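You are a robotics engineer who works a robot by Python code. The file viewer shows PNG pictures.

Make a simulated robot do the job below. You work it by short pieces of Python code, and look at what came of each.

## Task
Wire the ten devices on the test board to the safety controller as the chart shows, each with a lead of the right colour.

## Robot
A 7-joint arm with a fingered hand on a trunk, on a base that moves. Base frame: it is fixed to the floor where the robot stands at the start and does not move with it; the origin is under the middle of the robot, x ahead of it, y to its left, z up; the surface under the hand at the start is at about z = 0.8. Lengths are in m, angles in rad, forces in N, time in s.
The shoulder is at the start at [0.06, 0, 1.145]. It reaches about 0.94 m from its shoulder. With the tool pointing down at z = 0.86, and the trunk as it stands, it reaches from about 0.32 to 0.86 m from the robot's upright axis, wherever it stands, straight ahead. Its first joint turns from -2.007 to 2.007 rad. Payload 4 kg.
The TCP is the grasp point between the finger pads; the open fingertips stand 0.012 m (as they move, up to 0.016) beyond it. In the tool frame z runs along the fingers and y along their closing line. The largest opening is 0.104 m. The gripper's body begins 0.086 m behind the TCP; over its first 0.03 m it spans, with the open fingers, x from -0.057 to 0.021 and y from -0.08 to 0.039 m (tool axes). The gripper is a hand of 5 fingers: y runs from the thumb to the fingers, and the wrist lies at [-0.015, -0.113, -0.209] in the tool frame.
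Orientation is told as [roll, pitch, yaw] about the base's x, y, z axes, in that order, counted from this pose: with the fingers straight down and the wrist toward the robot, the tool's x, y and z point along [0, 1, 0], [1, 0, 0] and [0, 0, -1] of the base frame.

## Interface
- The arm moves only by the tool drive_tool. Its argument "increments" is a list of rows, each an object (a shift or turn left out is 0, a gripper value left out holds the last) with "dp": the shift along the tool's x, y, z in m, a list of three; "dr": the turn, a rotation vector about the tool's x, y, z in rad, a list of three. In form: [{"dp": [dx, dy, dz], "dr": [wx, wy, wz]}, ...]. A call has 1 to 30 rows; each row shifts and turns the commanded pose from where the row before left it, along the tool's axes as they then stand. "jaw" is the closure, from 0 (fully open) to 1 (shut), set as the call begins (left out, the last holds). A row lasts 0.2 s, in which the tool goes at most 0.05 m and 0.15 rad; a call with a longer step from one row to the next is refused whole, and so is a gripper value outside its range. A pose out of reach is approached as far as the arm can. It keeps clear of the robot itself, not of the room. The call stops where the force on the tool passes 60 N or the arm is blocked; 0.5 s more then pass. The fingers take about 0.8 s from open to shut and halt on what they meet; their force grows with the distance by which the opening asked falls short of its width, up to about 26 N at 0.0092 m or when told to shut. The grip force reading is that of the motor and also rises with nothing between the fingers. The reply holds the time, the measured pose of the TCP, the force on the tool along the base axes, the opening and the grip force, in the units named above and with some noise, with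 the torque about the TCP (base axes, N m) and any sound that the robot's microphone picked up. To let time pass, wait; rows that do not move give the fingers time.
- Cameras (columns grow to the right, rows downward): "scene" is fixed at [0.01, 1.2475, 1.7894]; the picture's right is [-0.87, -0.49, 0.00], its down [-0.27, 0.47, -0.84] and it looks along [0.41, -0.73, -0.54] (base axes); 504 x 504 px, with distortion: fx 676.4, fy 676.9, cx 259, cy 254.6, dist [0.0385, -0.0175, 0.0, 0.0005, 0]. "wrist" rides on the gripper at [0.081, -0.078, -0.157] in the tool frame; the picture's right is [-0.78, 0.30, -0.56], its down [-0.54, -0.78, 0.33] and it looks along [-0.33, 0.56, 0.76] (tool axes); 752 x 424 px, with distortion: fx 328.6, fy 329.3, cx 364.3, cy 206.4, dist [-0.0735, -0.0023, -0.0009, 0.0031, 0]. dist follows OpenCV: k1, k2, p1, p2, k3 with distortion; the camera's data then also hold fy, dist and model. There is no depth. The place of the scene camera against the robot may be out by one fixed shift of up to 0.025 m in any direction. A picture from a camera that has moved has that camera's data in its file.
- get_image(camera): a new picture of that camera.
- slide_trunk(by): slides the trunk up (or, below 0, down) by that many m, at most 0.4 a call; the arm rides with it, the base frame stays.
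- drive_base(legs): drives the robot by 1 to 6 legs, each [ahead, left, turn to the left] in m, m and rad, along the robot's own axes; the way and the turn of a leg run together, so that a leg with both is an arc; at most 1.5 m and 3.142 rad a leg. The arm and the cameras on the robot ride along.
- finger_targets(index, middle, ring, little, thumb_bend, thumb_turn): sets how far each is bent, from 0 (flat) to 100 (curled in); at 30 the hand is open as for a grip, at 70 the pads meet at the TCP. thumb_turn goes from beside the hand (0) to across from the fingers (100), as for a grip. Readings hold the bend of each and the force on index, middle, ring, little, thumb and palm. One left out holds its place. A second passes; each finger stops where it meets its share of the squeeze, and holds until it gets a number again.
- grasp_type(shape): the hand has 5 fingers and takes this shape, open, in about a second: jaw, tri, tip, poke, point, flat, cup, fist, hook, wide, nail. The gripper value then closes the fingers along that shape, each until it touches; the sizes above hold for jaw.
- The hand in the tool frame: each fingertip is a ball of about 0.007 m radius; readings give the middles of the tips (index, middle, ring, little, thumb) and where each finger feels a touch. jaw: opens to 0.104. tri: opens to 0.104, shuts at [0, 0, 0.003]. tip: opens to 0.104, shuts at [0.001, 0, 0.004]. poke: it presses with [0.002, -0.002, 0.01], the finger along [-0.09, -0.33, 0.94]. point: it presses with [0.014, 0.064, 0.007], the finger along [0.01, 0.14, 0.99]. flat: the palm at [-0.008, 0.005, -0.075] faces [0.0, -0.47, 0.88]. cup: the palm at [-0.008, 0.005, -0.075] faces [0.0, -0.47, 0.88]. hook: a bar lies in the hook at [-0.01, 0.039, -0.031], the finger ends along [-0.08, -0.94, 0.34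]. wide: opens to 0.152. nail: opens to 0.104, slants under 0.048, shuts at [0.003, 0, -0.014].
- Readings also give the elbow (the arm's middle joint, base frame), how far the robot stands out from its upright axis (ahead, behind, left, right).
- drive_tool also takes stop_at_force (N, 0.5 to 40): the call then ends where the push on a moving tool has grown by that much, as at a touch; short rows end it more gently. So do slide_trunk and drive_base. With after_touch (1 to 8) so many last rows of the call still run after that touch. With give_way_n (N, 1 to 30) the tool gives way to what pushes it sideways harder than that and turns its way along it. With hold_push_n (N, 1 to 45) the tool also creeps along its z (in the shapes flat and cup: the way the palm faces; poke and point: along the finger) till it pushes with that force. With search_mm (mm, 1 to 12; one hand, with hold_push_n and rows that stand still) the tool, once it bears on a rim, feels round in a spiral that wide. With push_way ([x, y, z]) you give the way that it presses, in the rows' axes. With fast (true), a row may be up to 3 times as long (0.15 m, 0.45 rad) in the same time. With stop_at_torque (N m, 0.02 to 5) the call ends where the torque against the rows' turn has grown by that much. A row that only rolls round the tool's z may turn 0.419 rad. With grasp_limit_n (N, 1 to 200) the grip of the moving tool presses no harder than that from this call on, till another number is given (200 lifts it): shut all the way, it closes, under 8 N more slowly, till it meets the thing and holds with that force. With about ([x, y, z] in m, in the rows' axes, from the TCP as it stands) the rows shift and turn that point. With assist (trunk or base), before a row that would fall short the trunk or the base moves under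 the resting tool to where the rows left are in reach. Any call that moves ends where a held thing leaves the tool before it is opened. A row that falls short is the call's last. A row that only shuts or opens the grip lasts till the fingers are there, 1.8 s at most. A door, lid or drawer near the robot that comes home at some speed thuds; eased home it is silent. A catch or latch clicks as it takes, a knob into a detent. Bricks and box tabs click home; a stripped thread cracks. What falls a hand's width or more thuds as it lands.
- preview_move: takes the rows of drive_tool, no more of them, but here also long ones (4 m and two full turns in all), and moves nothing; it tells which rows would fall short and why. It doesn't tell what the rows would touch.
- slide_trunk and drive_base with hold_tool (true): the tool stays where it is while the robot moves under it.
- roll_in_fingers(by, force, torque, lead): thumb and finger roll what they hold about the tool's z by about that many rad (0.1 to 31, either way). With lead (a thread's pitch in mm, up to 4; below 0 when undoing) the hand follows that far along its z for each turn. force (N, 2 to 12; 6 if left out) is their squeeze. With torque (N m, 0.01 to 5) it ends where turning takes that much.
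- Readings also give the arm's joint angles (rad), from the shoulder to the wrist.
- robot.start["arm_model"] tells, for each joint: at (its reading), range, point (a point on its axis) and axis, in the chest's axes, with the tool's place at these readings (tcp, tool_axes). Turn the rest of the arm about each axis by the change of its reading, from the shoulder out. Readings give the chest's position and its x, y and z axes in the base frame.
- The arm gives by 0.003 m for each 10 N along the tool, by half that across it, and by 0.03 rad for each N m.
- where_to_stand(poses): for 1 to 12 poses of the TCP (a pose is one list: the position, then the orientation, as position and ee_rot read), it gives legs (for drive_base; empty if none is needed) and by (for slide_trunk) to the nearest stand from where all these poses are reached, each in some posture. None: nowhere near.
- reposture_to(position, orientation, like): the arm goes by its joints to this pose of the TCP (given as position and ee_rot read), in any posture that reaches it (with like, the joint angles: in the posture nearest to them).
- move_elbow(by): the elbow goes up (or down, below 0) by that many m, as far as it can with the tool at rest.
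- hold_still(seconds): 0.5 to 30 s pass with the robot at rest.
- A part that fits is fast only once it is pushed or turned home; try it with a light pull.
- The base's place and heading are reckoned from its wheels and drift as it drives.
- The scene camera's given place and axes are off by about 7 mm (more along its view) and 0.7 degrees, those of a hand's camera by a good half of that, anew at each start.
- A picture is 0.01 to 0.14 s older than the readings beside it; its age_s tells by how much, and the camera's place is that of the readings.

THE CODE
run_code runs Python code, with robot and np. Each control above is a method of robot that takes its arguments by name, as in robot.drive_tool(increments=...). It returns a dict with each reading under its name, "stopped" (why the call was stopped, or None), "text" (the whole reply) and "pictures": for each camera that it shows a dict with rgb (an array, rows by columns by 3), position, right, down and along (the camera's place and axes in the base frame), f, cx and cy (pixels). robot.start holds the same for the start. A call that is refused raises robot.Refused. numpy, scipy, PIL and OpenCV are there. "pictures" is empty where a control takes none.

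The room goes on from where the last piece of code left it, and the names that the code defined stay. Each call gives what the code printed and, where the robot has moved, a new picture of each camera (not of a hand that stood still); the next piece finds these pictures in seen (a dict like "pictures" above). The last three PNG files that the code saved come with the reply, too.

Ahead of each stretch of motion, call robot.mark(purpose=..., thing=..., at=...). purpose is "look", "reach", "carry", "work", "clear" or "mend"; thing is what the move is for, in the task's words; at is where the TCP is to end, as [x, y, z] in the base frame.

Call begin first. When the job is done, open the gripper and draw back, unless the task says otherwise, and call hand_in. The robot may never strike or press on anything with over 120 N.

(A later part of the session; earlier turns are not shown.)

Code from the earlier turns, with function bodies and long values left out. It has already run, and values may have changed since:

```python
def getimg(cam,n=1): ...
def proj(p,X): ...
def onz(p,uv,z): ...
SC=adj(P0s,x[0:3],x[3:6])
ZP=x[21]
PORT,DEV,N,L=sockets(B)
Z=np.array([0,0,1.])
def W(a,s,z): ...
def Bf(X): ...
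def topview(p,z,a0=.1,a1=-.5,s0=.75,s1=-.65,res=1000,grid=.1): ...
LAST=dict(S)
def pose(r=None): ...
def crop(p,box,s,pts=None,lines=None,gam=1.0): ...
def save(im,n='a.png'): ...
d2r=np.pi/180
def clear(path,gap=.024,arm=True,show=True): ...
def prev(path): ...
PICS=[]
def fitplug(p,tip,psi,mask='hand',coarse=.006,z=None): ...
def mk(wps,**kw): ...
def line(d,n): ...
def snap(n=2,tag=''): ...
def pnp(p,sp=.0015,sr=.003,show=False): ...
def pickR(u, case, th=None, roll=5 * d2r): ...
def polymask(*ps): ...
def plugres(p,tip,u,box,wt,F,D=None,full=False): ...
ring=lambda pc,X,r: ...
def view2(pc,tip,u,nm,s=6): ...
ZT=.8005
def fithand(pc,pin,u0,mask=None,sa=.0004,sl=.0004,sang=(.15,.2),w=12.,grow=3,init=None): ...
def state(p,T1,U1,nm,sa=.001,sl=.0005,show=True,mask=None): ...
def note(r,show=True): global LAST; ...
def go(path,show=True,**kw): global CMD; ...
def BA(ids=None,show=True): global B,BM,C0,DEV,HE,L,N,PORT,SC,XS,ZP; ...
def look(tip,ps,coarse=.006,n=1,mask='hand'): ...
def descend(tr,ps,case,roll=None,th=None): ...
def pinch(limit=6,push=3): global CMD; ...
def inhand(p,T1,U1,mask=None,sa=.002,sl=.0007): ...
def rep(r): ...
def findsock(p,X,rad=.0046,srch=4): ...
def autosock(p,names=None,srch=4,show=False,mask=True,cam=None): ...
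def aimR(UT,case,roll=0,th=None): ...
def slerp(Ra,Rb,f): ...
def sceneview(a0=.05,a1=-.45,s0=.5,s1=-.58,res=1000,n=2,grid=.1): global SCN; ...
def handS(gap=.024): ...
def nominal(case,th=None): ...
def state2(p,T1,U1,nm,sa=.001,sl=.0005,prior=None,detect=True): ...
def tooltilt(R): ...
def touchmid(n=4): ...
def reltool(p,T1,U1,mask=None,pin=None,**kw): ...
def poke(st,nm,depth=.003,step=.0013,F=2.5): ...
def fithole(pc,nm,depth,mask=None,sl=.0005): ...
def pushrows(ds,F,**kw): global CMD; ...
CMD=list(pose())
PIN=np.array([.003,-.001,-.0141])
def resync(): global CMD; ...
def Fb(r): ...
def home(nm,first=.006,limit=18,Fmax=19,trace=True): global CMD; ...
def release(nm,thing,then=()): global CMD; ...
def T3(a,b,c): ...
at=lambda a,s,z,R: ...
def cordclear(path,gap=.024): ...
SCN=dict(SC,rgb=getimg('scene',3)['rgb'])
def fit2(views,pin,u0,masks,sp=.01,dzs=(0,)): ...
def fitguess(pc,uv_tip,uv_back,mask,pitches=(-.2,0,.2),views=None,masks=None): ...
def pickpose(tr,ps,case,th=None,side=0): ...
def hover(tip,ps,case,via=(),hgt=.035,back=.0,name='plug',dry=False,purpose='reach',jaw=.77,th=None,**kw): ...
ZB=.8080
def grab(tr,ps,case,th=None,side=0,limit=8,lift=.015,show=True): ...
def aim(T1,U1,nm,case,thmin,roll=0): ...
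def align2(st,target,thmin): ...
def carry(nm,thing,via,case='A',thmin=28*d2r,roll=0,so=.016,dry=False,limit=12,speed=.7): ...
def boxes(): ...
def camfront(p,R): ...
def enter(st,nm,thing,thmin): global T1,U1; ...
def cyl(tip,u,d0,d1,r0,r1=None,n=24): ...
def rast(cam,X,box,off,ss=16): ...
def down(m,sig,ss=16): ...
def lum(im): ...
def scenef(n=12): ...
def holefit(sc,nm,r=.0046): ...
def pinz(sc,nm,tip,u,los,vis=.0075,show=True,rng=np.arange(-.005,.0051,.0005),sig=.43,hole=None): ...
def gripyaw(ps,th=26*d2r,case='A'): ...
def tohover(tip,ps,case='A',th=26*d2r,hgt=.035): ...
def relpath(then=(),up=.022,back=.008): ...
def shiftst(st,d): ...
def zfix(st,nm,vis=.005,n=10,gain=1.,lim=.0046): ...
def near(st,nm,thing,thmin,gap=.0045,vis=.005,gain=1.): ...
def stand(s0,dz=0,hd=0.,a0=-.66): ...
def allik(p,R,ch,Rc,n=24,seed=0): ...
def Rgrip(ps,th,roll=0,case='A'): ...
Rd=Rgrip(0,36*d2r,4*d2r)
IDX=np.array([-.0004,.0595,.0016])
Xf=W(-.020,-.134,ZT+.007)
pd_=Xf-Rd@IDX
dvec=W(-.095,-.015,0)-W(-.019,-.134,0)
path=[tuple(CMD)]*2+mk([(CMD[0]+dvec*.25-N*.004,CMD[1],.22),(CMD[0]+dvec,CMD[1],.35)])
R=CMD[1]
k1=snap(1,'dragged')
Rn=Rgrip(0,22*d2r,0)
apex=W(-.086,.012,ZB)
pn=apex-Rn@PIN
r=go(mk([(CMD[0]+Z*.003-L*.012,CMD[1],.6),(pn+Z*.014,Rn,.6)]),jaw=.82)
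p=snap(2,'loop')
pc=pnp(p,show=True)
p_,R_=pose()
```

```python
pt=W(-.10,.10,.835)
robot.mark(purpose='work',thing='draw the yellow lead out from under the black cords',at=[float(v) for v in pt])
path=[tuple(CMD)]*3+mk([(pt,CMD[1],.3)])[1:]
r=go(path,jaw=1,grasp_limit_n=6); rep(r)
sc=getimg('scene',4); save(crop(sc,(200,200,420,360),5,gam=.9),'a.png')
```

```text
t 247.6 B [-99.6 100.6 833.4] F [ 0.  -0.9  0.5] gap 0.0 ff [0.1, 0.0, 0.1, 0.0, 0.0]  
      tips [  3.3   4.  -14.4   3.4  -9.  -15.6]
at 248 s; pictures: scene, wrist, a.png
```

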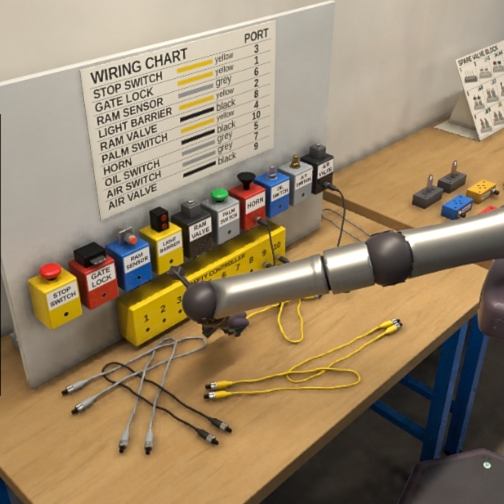

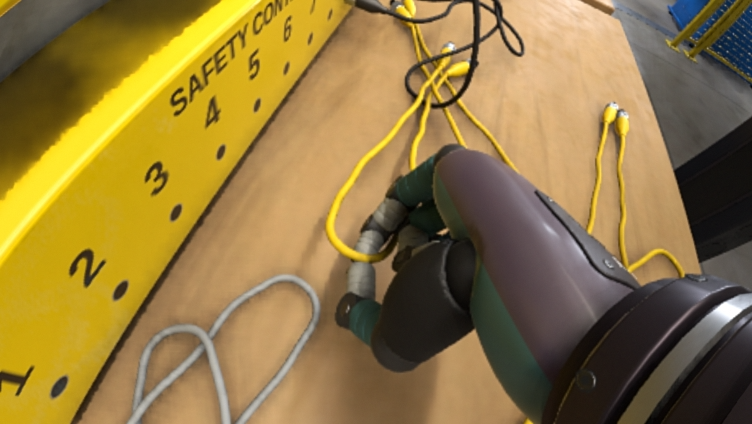

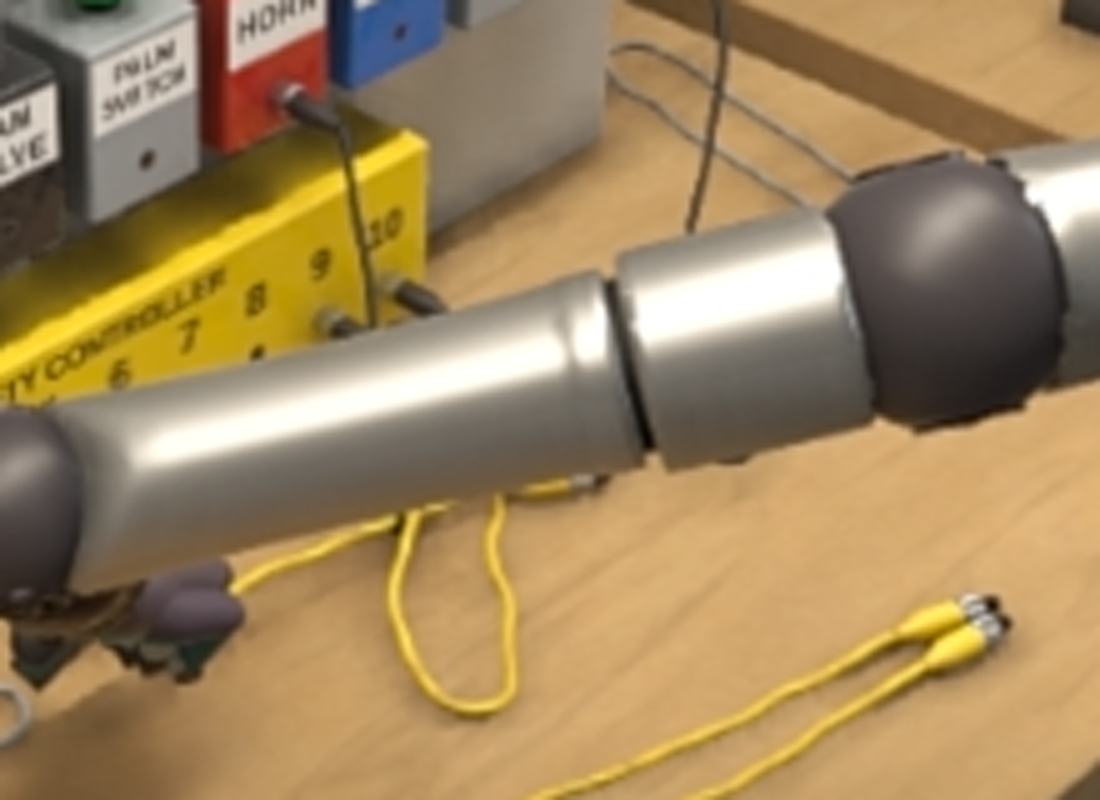

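```python
p=snap(3,'pull'); autosock(p); pc=pnp(p,show=True)
save(crop(p,(360,0,560,190),6,gam=.8),'a.png')
save(topview(pc,.805,a0=.0,a1=-.3,s0=.05,s1=-.4,res=2400,grid=.05),'b.png')
print(LAST['joint angles'])
```

```text
pnp 7 shift [ 0.1  -1.19  0.93] turn [-0.7 -0.2 -0.4] rms px 0.07
[-0.798, 1.635, -0.88, 0.34, 0.241, 1.562, 2.587]
at 248 s; pictures: a.png, b.png
```

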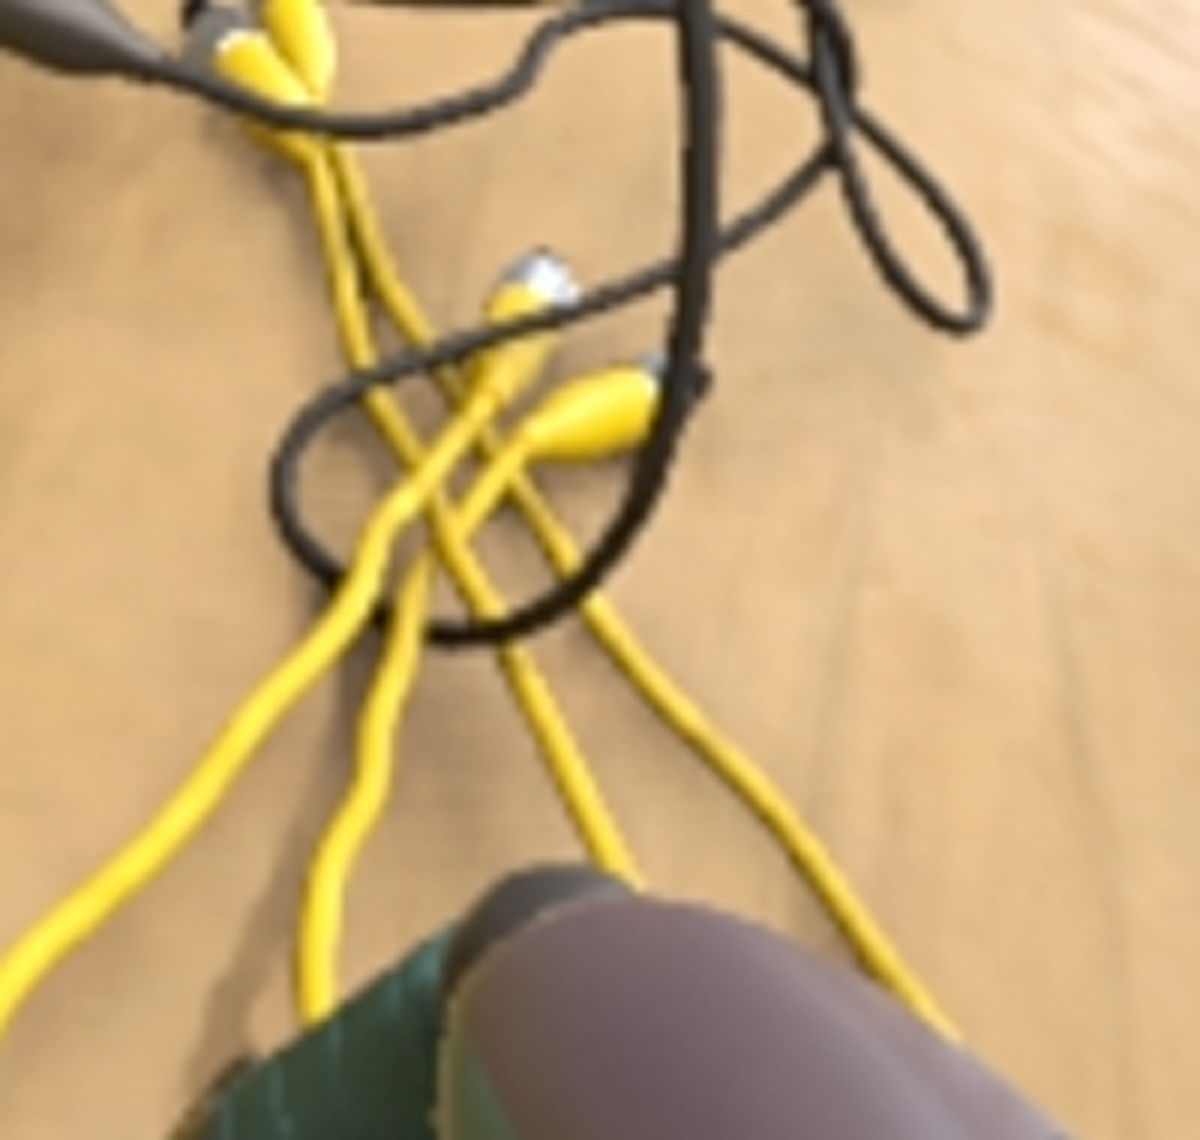

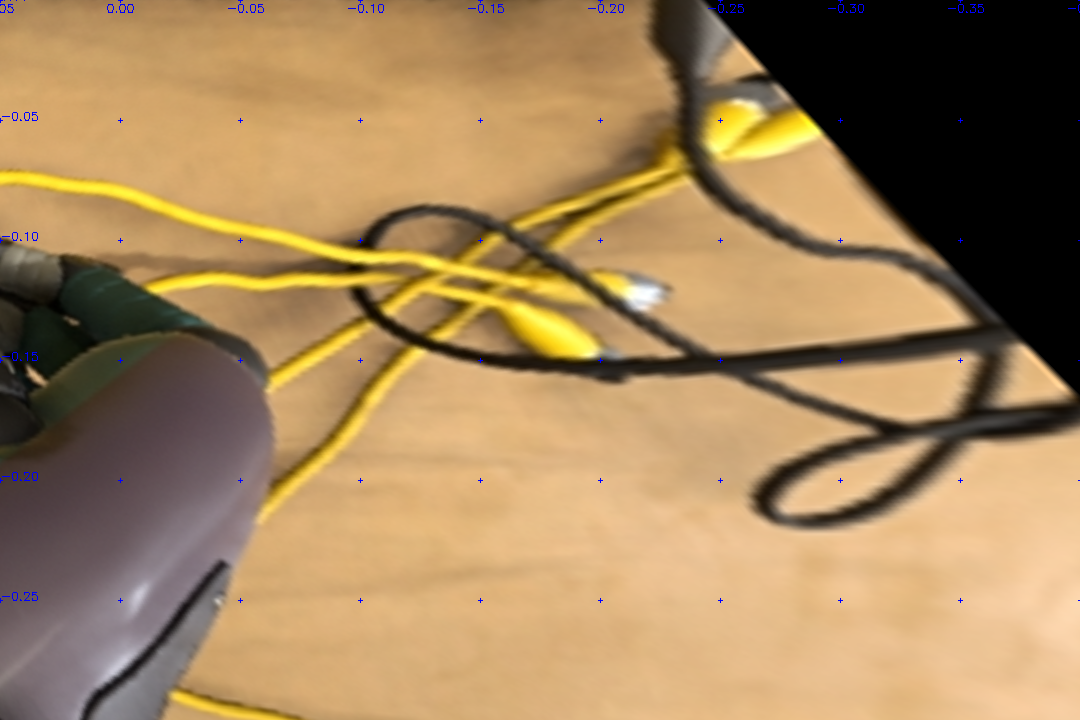

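```python
pt=W(-.19,.17,.925); Rt_=Rgrip(25*d2r,18*d2r)
path=mk([(pt,Rt_,.35)]); prev(path)
robot.mark(purpose='work',thing='draw the yellow lead out from under the black cords',at=[float(v) for v in pt])
r=go(path,stop_at_force=4); rep(r)
p=snap(2,'pull'); autosock(p); pc=pnp(p,show=True)
q=proj(pc,W(-.12,-.1,.81))[0]; save(crop(p,(q[0]-120,max(0,q[1]-90),int(q[0]-120)+240,int(max(0,q[1]-90))+190),5,gam=.8),'a.png')
```

```text
preview: every row is in reach
fingertips at the last pose, as now bent (base frame): [[0.588, 0.375, 0.939], [0.562, 0.375, 0.977], [0.543, 0.374, 0.98], [0.53, 0.374, 0.98], [0.584, 0.387, 0.941]]
t 254.7 B [-191.9  169.7  925. ] F [ 0.4 -1.  -0.2] gap 0.0 ff [0.0, 0.0, 0.1, 0.0, 0.0]  
      tips [  3.3   4.  -14.4   3.2  -9.3 -13.9]
pnp 8 shift [-0.83 -0.86 -0.79] turn [-0.4  1.6 -0.4] rms px 0.03
at 255 s; pictures: scene, wrist, a.png
```

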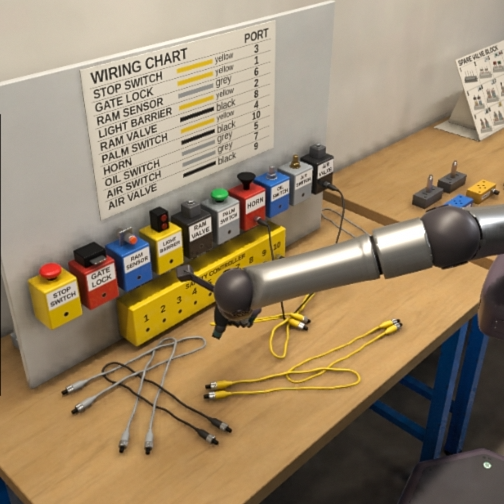

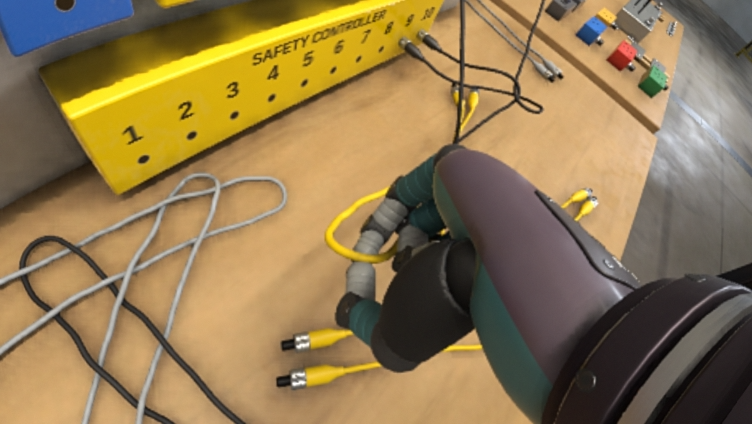

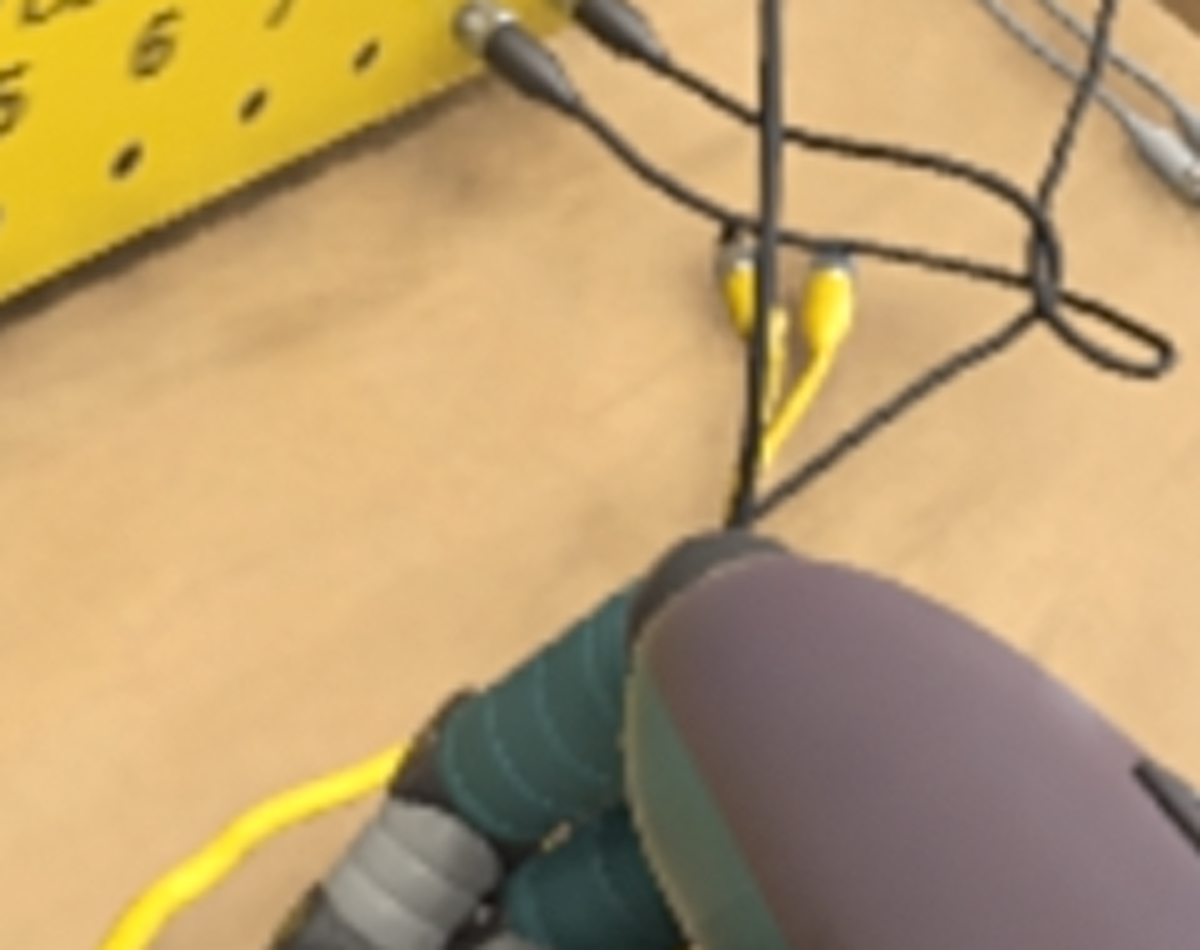

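```python
sc=getimg('scene',12); save(crop(sc,(235,285,335,370),12,gam=.85),'a.png')
print(LAST['ft_force'])
r=robot.get_image(camera='wrist')
```

```text
[0.1, -1.1, -0.2]
at 256 s; pictures: a.png
```

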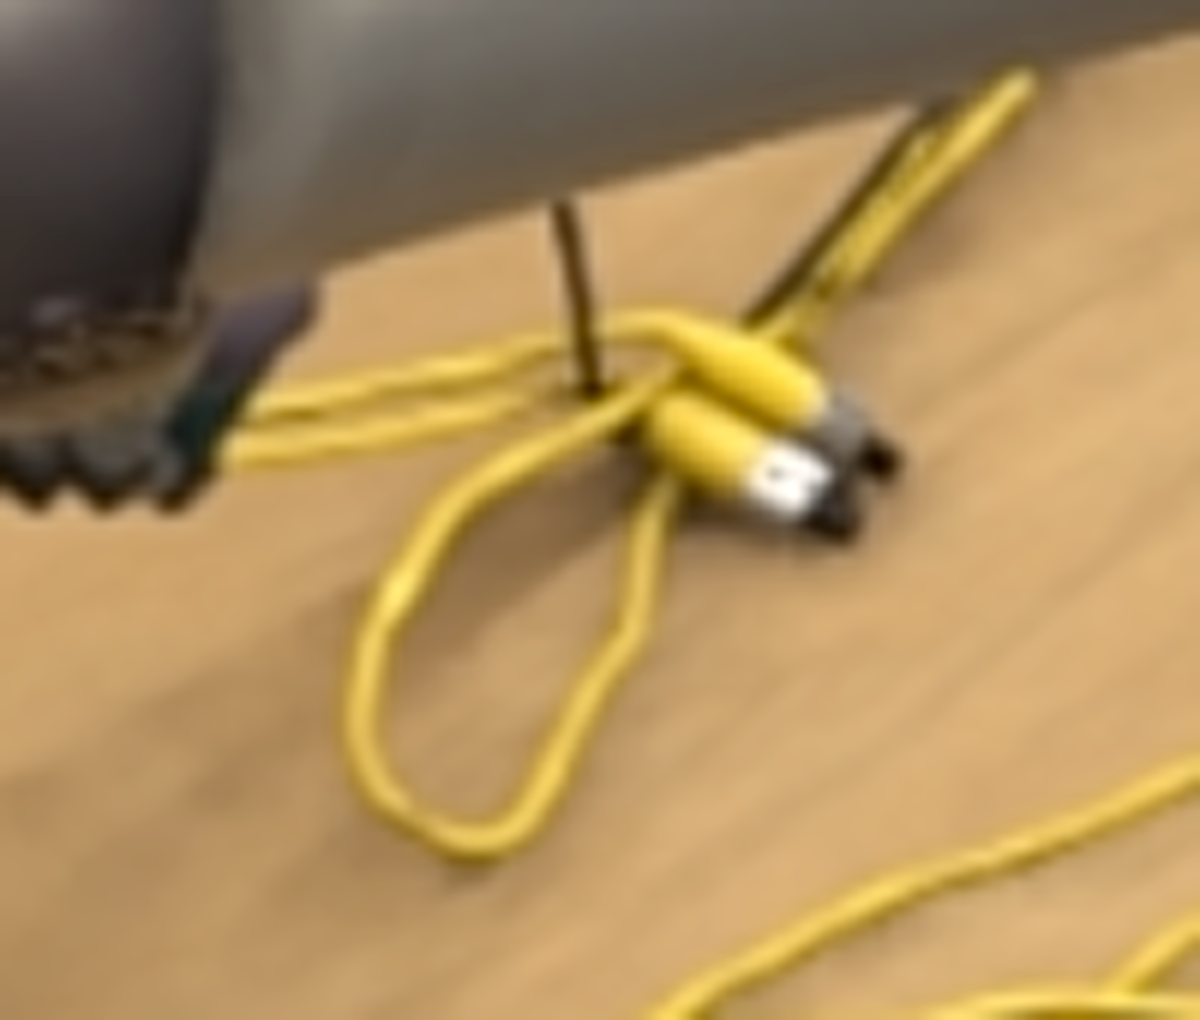

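```python
kn=onz(SC,np.array([235+660/12,285+390/12]),.812); print(Bf(kn))
kb=Bf(kn); Ru=Rgrip(25*d2r,12*d2r)
wp=[(W(-.18,.10,.985),Rt_,.8),(W(-.17,.02,1.05),Ru,.8),(W(kb[0]+.005,kb[1]+.02,1.085),Ru,.6),(W(kb[0]+.01,kb[1]+.01,1.14),Ru,.3)]
path=mk(wp); clear(path,0); prev(path)
robot.mark(purpose='work',thing='lift the yellow lead clear of the other cords',at=[float(v) for v in wp[-1][0]])
r=go(path); rep(r)
sc=getimg('scene',8); save(crop(sc,(215,170,365,370),6,gam=.85),'a.png')
```

```text
[-0.1663 -0.0739  0.812 ]
rows 17 near(d,row,sphere/52): {} ik 0.0 q [-0.68  0.47 -0.22  1.43 -0.6   1.32  2.11]
preview: every row is in reach
fingertips at the last pose, as now bent (base frame): [[0.562, 0.138, 1.152], [0.541, 0.139, 1.192], [0.522, 0.138, 1.196], [0.51, 0.137, 1.198], [0.559, 0.15, 1.154]]
t 259.9 B [-158.   -67.9 1137.2] F [ 0.8 -0.1 -1. ] gap 0.0 ff [0.1, 0.0, 0.1, 0.0, 0.0]  
   off by [-1.8 -4.  -2.8] mm 0.006 rad q [-1.211, 0.695, -1.094, 1.463, -0.056, 1.171, 1.754]
      tips [  4.7   0.1 -15.1   2.8  -8.3 -16.4]
at 260 s; pictures: scene, wrist, a.png
```

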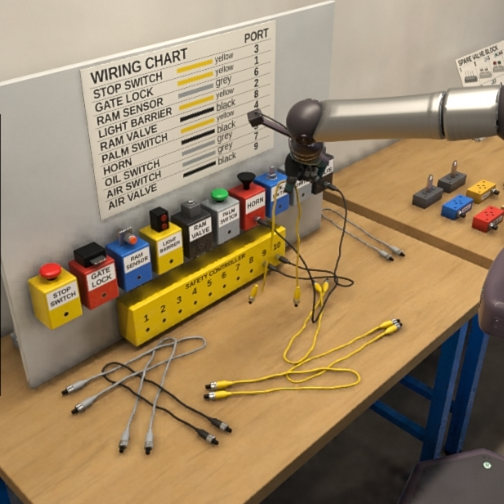

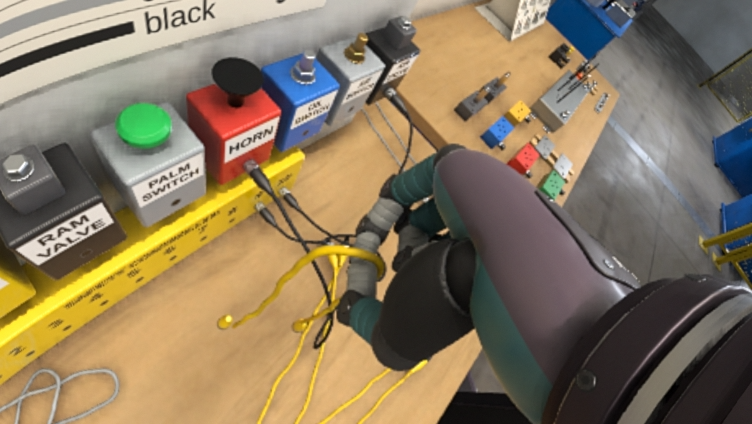

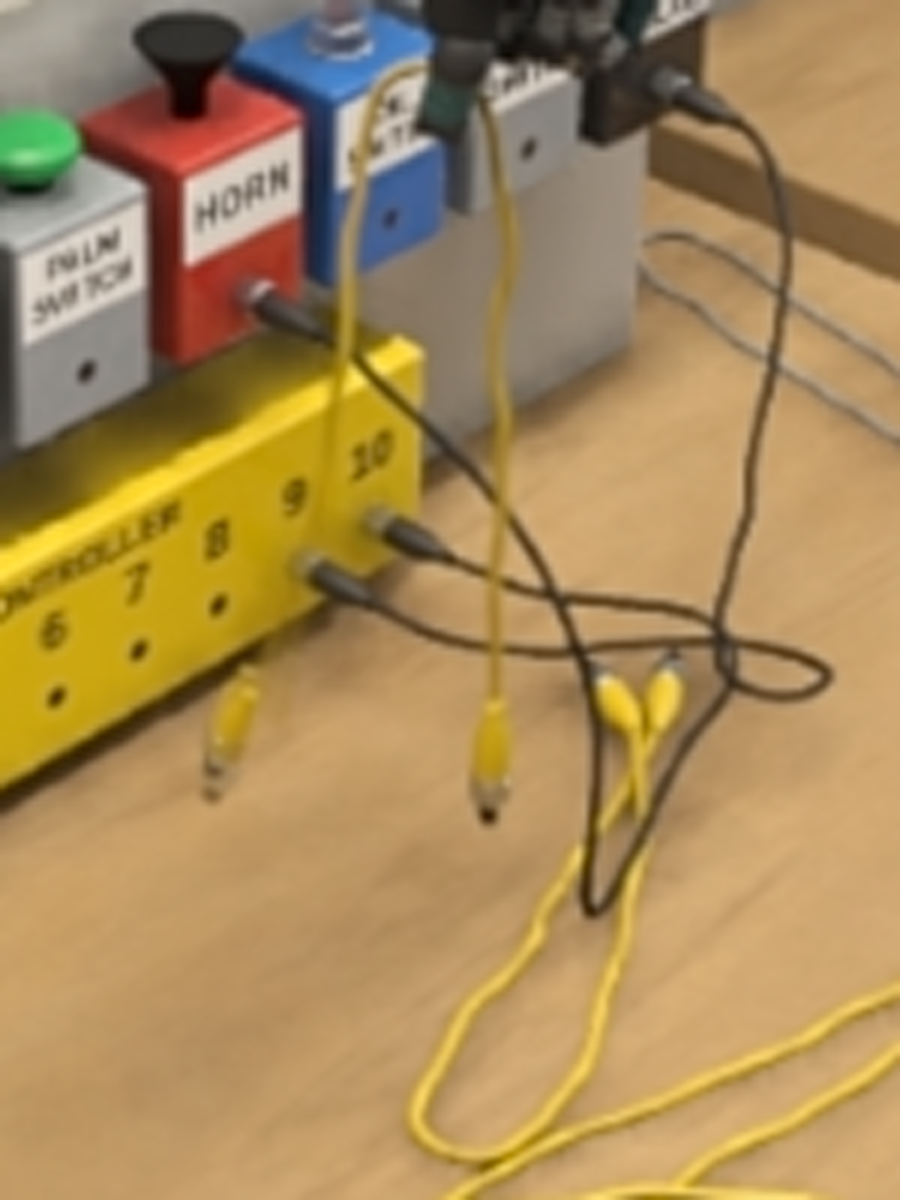

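```python
save(sceneview(a0=.12,a1=-.45,s0=.55,s1=-.62,res=1100,n=4,grid=.05),'a.png')
save(crop(SCN['rgb'],(215,170,365,370),5,gam=.85),'b.png')
p=snap(1,'hang'); save(crop(p,(180,160,440,424),4,gam=.85),'c.png')
```

```text
at 264 s; pictures: a.png, b.png, c.png
```

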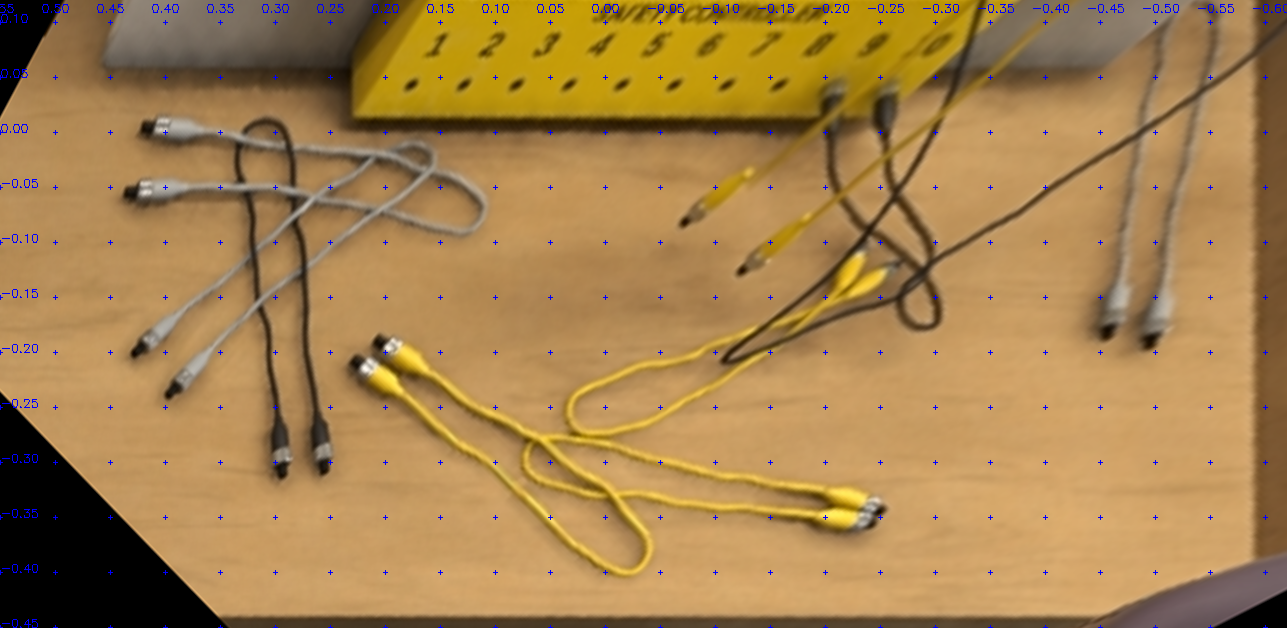

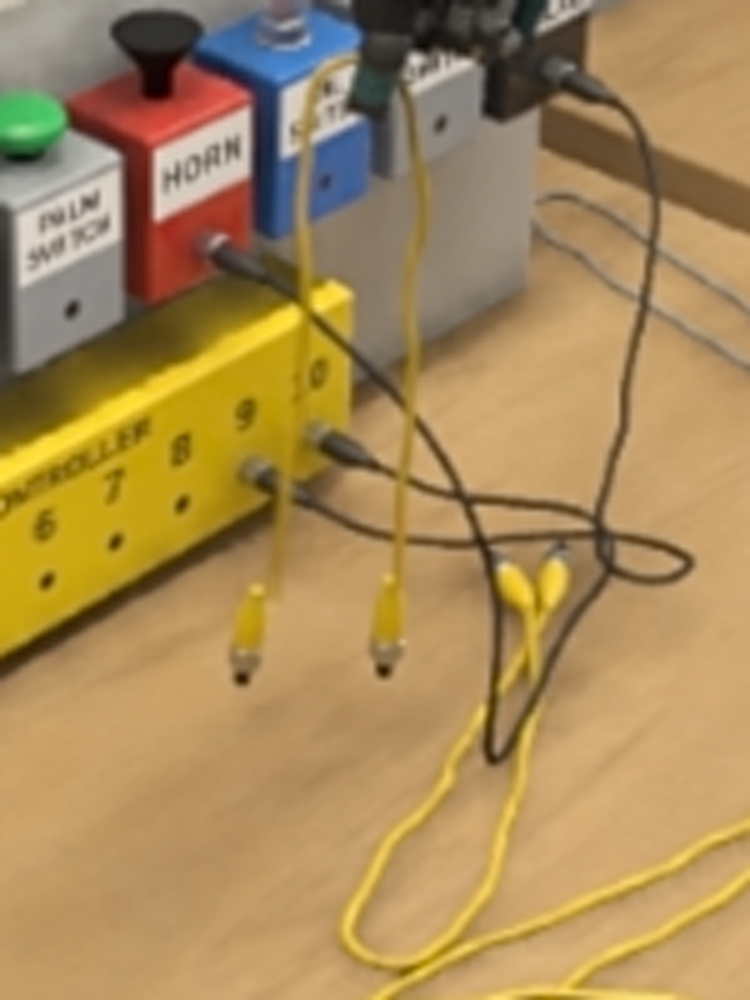

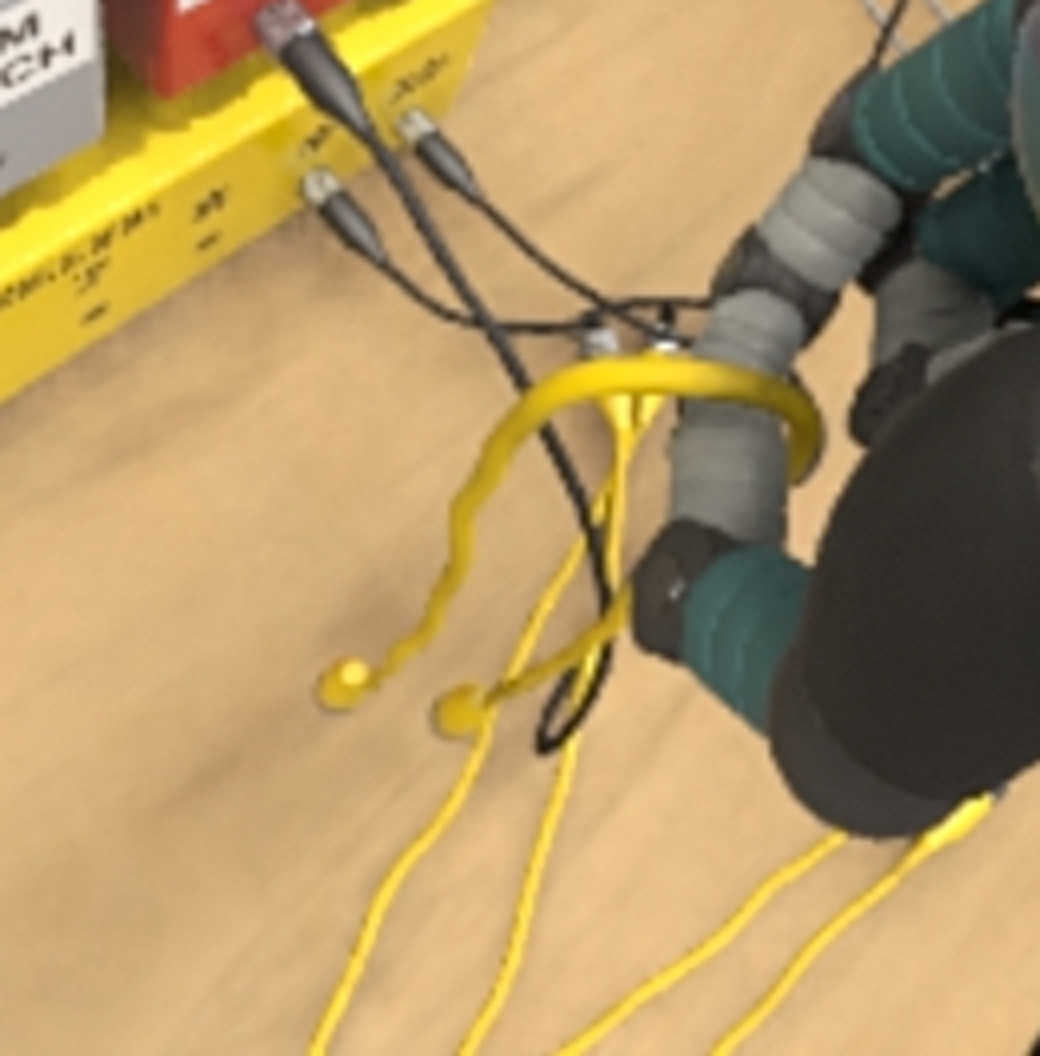

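```python
R0_=Rgrip(0,8*d2r)
wp=[(W(-.28,-.035,1.145),Rgrip(15*d2r,10*d2r),.55),(W(-.31,-.17,1.145),Rgrip(5*d2r,8*d2r),.55),(W(-.315,-.295,1.125),R0_,.4),(W(-.315,-.305,1.092),R0_,.25)]
wp2=[(W(-.32,-.35,1.07),R0_,.4),(W(-.33,-.44,1.025),R0_,.7),(W(-.34,-.525,.93),R0_,.7),(W(-.345,-.555,.85),R0_,.6)]
path=mk(wp+wp2); clear(path,0); prev(path[:1]+path[2::2])
```

```text
rows 41 near(d,row,sphere/52): {} ik 0.0361 q [ 1.34  0.88  0.61  2.38 -2.15  1.02  2.97]
preview: every row is in reach
fingertips at the last pose, as now bent (base frame): [[0.259, -0.283, 0.862], [0.241, -0.276, 0.904], [0.224, -0.27, 0.909], [0.213, -0.265, 0.912], [0.258, -0.274, 0.863]]
at 267 s; pictures: scene, wrist
```

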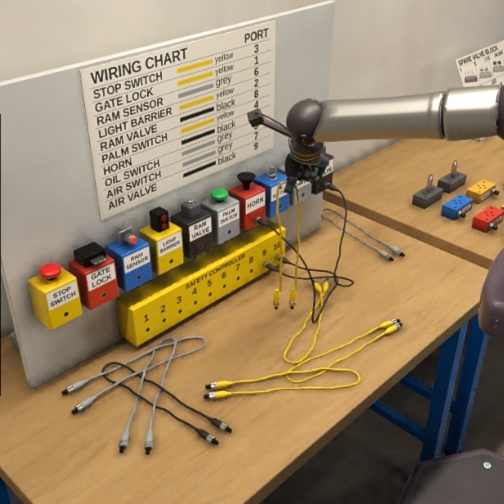

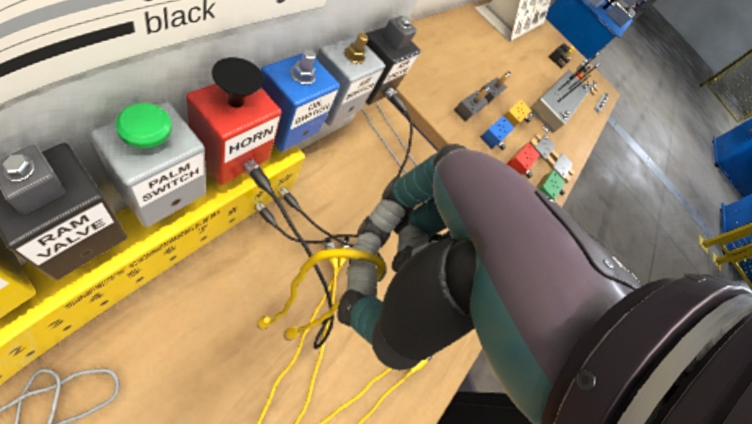

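```python
robot.mark(purpose='carry',thing='freed yellow lead to a clear spot on the table',at=[float(v) for v in wp2[-1][0]])
wp[-1]=(W(-.315,-.31,1.082),R0_,.25)
r=go(mk(wp)); rep(r)
sc=getimg('scene',2); save(crop(sc,(320,170,470,370),5,gam=.85),'a.png')
```

```text
t 275.0 B [-315.2 -314.  1076.4] F [-0.  -0.2 -0.1] gap 0.0 ff [0.0, 0.1, 0.0, 0.0, 0.0]  
   off by [-0.2 -4.  -5.6] mm 0.013 rad q [-1.033, -0.012, -0.806, 2.22, -0.665, 1.229, 2.426]
      tips [  5.    0.7 -13.7   1.9  -6.5 -14.3]
at 275 s; pictures: scene, wrist, a.png
```

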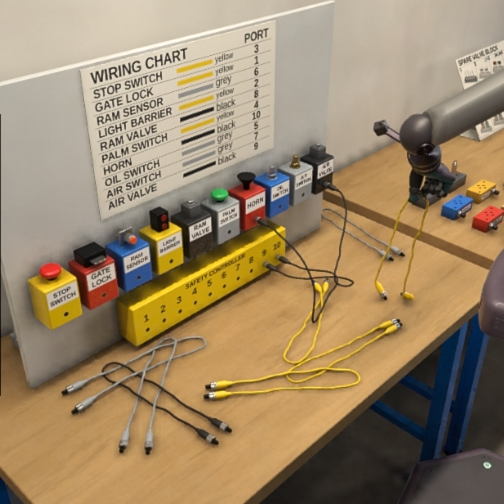

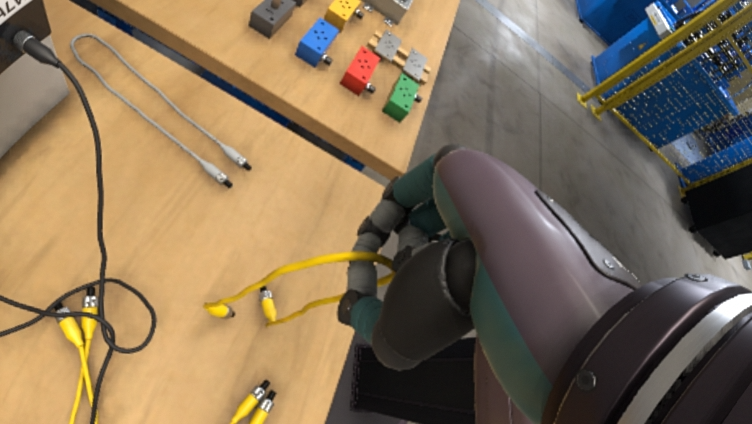

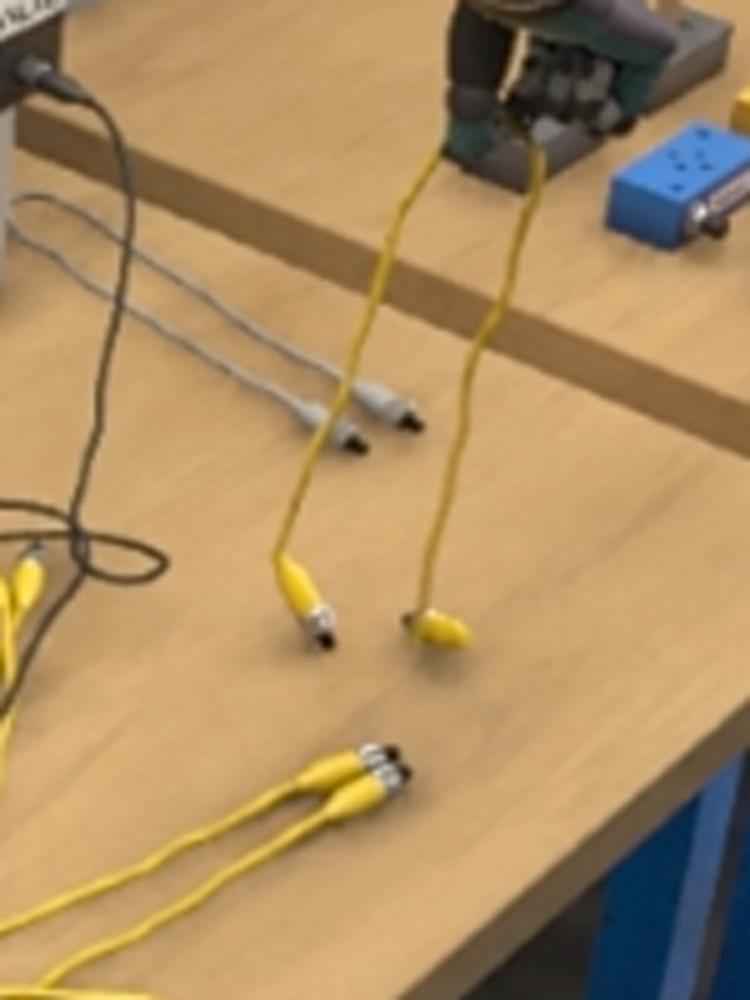

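```python
wp2=[(W(-.33,-.44,1.076),R0_,.5),(W(-.345,-.515,1.025),R0_,.6),(W(-.36,-.56,.95),R0_,.7),(W(-.36,-.555,.85),R0_,.6)]
path=mk(wp2); clear(path,0)
r=go(path); rep(r)
sc=getimg('scene',2); save(crop(sc,(340,170,504,370),5,gam=.85),'a.png')
```

```text
rows 20 near(d,row,sphere/52): {} ik 0.0278 q [ 1.4   0.89  0.64  2.42 -2.18  1.06  2.97]
t 282.6 B [-360.2 -557.8  842.3] F [0.1 0.1 0.2] gap 0.0 ff [0.1, 0.0, 0.0, 0.0, 0.0]  
   off by [-0.2 -2.8 -7.7] mm 0.013 rad q [-0.199, 1.222, -0.969, 2.412, -0.59, -0.457, 2.22]
      tips [  5.    0.7 -13.7   1.9  -6.5 -14.3]
at 283 s; pictures: scene, wrist, a.png
```

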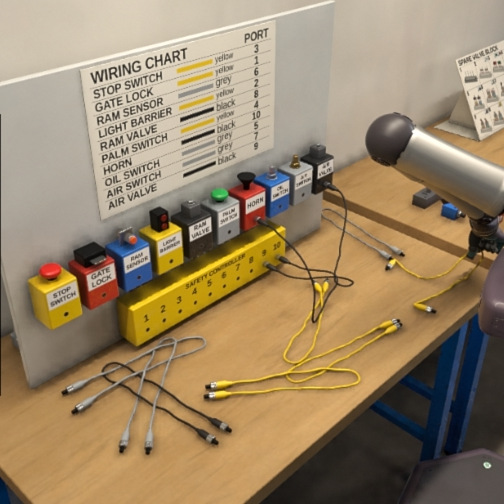

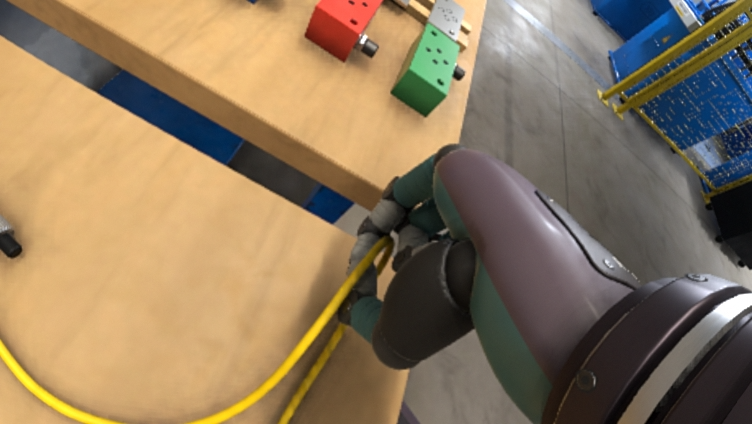

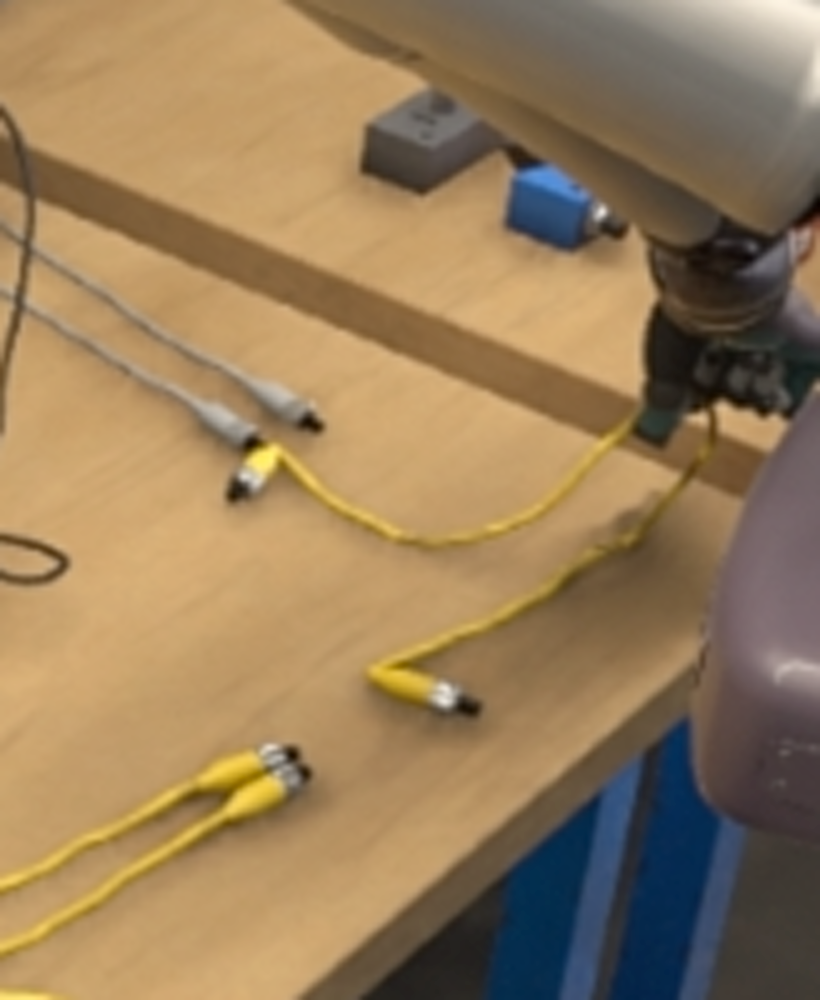

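```python
for psd in(-30,-45,-60,-100):
    pg,Rg=pickpose(W(-.22,0,ZP) if psd>-90 else W(-.34,-.248,ZP),psd*d2r,'A',26*d2r)
    o=allik(pg,Rg,*stand(.02,0),n=60); o=[x for x in o if x[2][3][2]>1.0]
    nf=[x for x in o if x[1][5]>0 and x[1][6]>0][:1]; fl=[x for x in o if x[1][5]<0 and x[1][4]>0][:1]
    print(psd,len(o),[(round(float(x[0]),2),x[1].round(2).tolist()) for x in nf+fl])
save(sceneview(a0=-.1,a1=-.45,s0=.3,s1=-.3,res=2200,n=8,grid=.02),'a.png')
```

```text
-30 59 [(0.68, [-1.04, 1.57, -1.02, 1.98, 0.89, 0.71, 2.12]), (0.68, [0.27, 1.11, 0.44, 1.98, 1.75, -1.17, 0.66])]
-45 60 [(0.71, [-1.01, 1.66, -1.12, 1.83, 0.92, 1.03, 2.29]), (0.78, [0.17, 1.1, 0.33, 1.83, 2.08, -1.14, 0.61])]
-60 60 [(0.03, [-0.58, 1.26, -0.66, 1.68, 0.22, 0.97, 2.97]), (0.55, [0.16, 1.13, 0.3, 1.68, 2.31, -1.2, 0.59])]
-100 57 [(0.06, [0.12, 1.27, -0.68, 1.7, 0.23, 0.95, 2.94]), (0.48, [1.25, 1.33, 0.77, 1.7, 1.9, -1.53, 0.79])]
at 283 s; pictures: a.png
```

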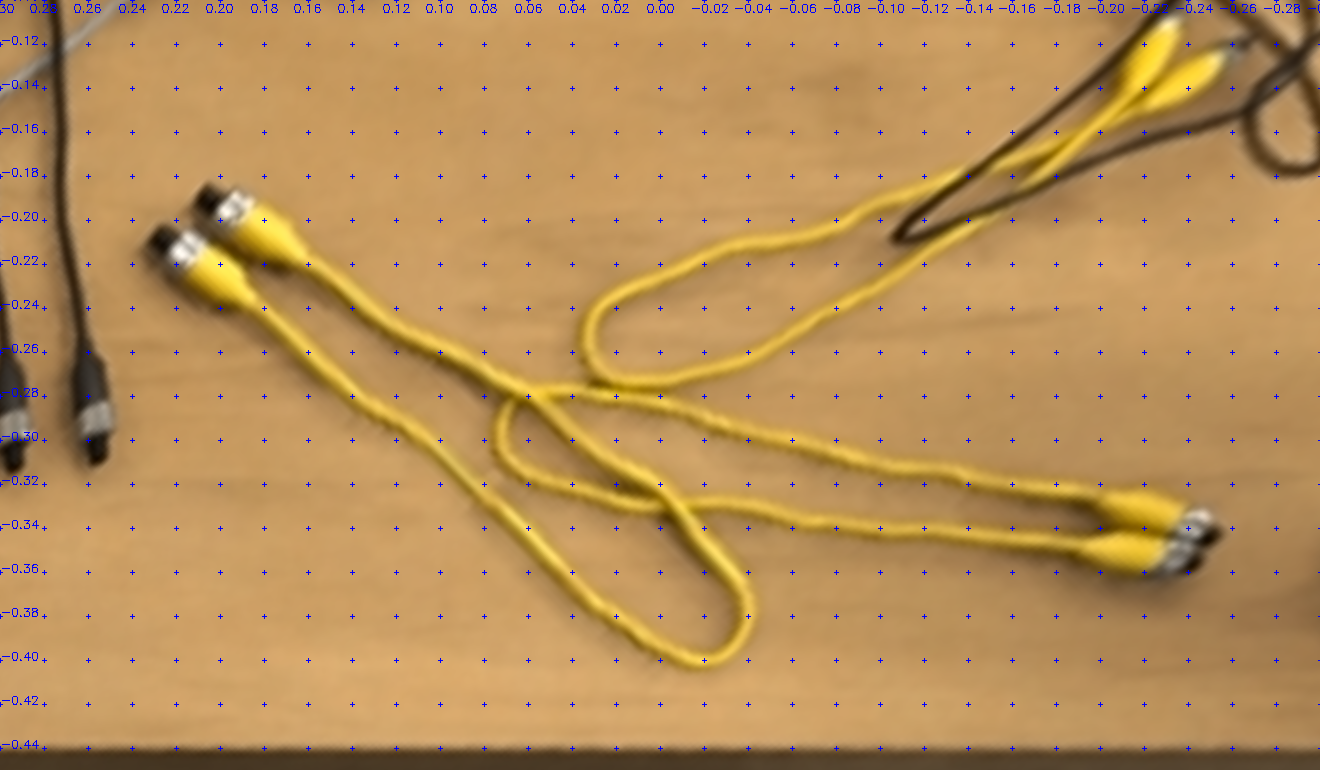

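```python
pp=[p_ for p_ in PICS if p_['tag']=='pull'][-1]; save(crop(pp,(0,160,300,424),4,gam=.9),'a.png')
print([(p_['id'],p_['tag']) for p_ in PICS[:12]])
for nm,(a_,s_,psd) in dict(B1b=(-.308,.255,183),B1a=(-.312,.293,183),G3a=(-.187,-.457,170),G3b=(-.195,-.493,170)).items():
    t_,ps_,rms=fitplug(SCN,W(a_,s_,ZP),psd*d2r,mask=None,coarse=.003); print(nm,Bf(t_),round(ps_/d2r,1),round(rms,1))
```

```text
[(0, 'start'), (1, 'mid'), (2, 'hover'), (3, 'low'), (4, 'touch'), (5, 'closed'), (6, 'pre'), (7, 'near'), (8, 'nail'), (9, 'touch'), (10, 't'), (11, 't')]
B1b [-0.3118  0.258   0.8076] 187.6 5.0
B1a [-0.3156  0.2963  0.8076] 184.3 5.2
G3a [-0.1852 -0.4519  0.8076] 170.4 9.5
G3b [-0.1984 -0.4889  0.8076] 167.9 4.6
at 283 s; pictures: a.png
```

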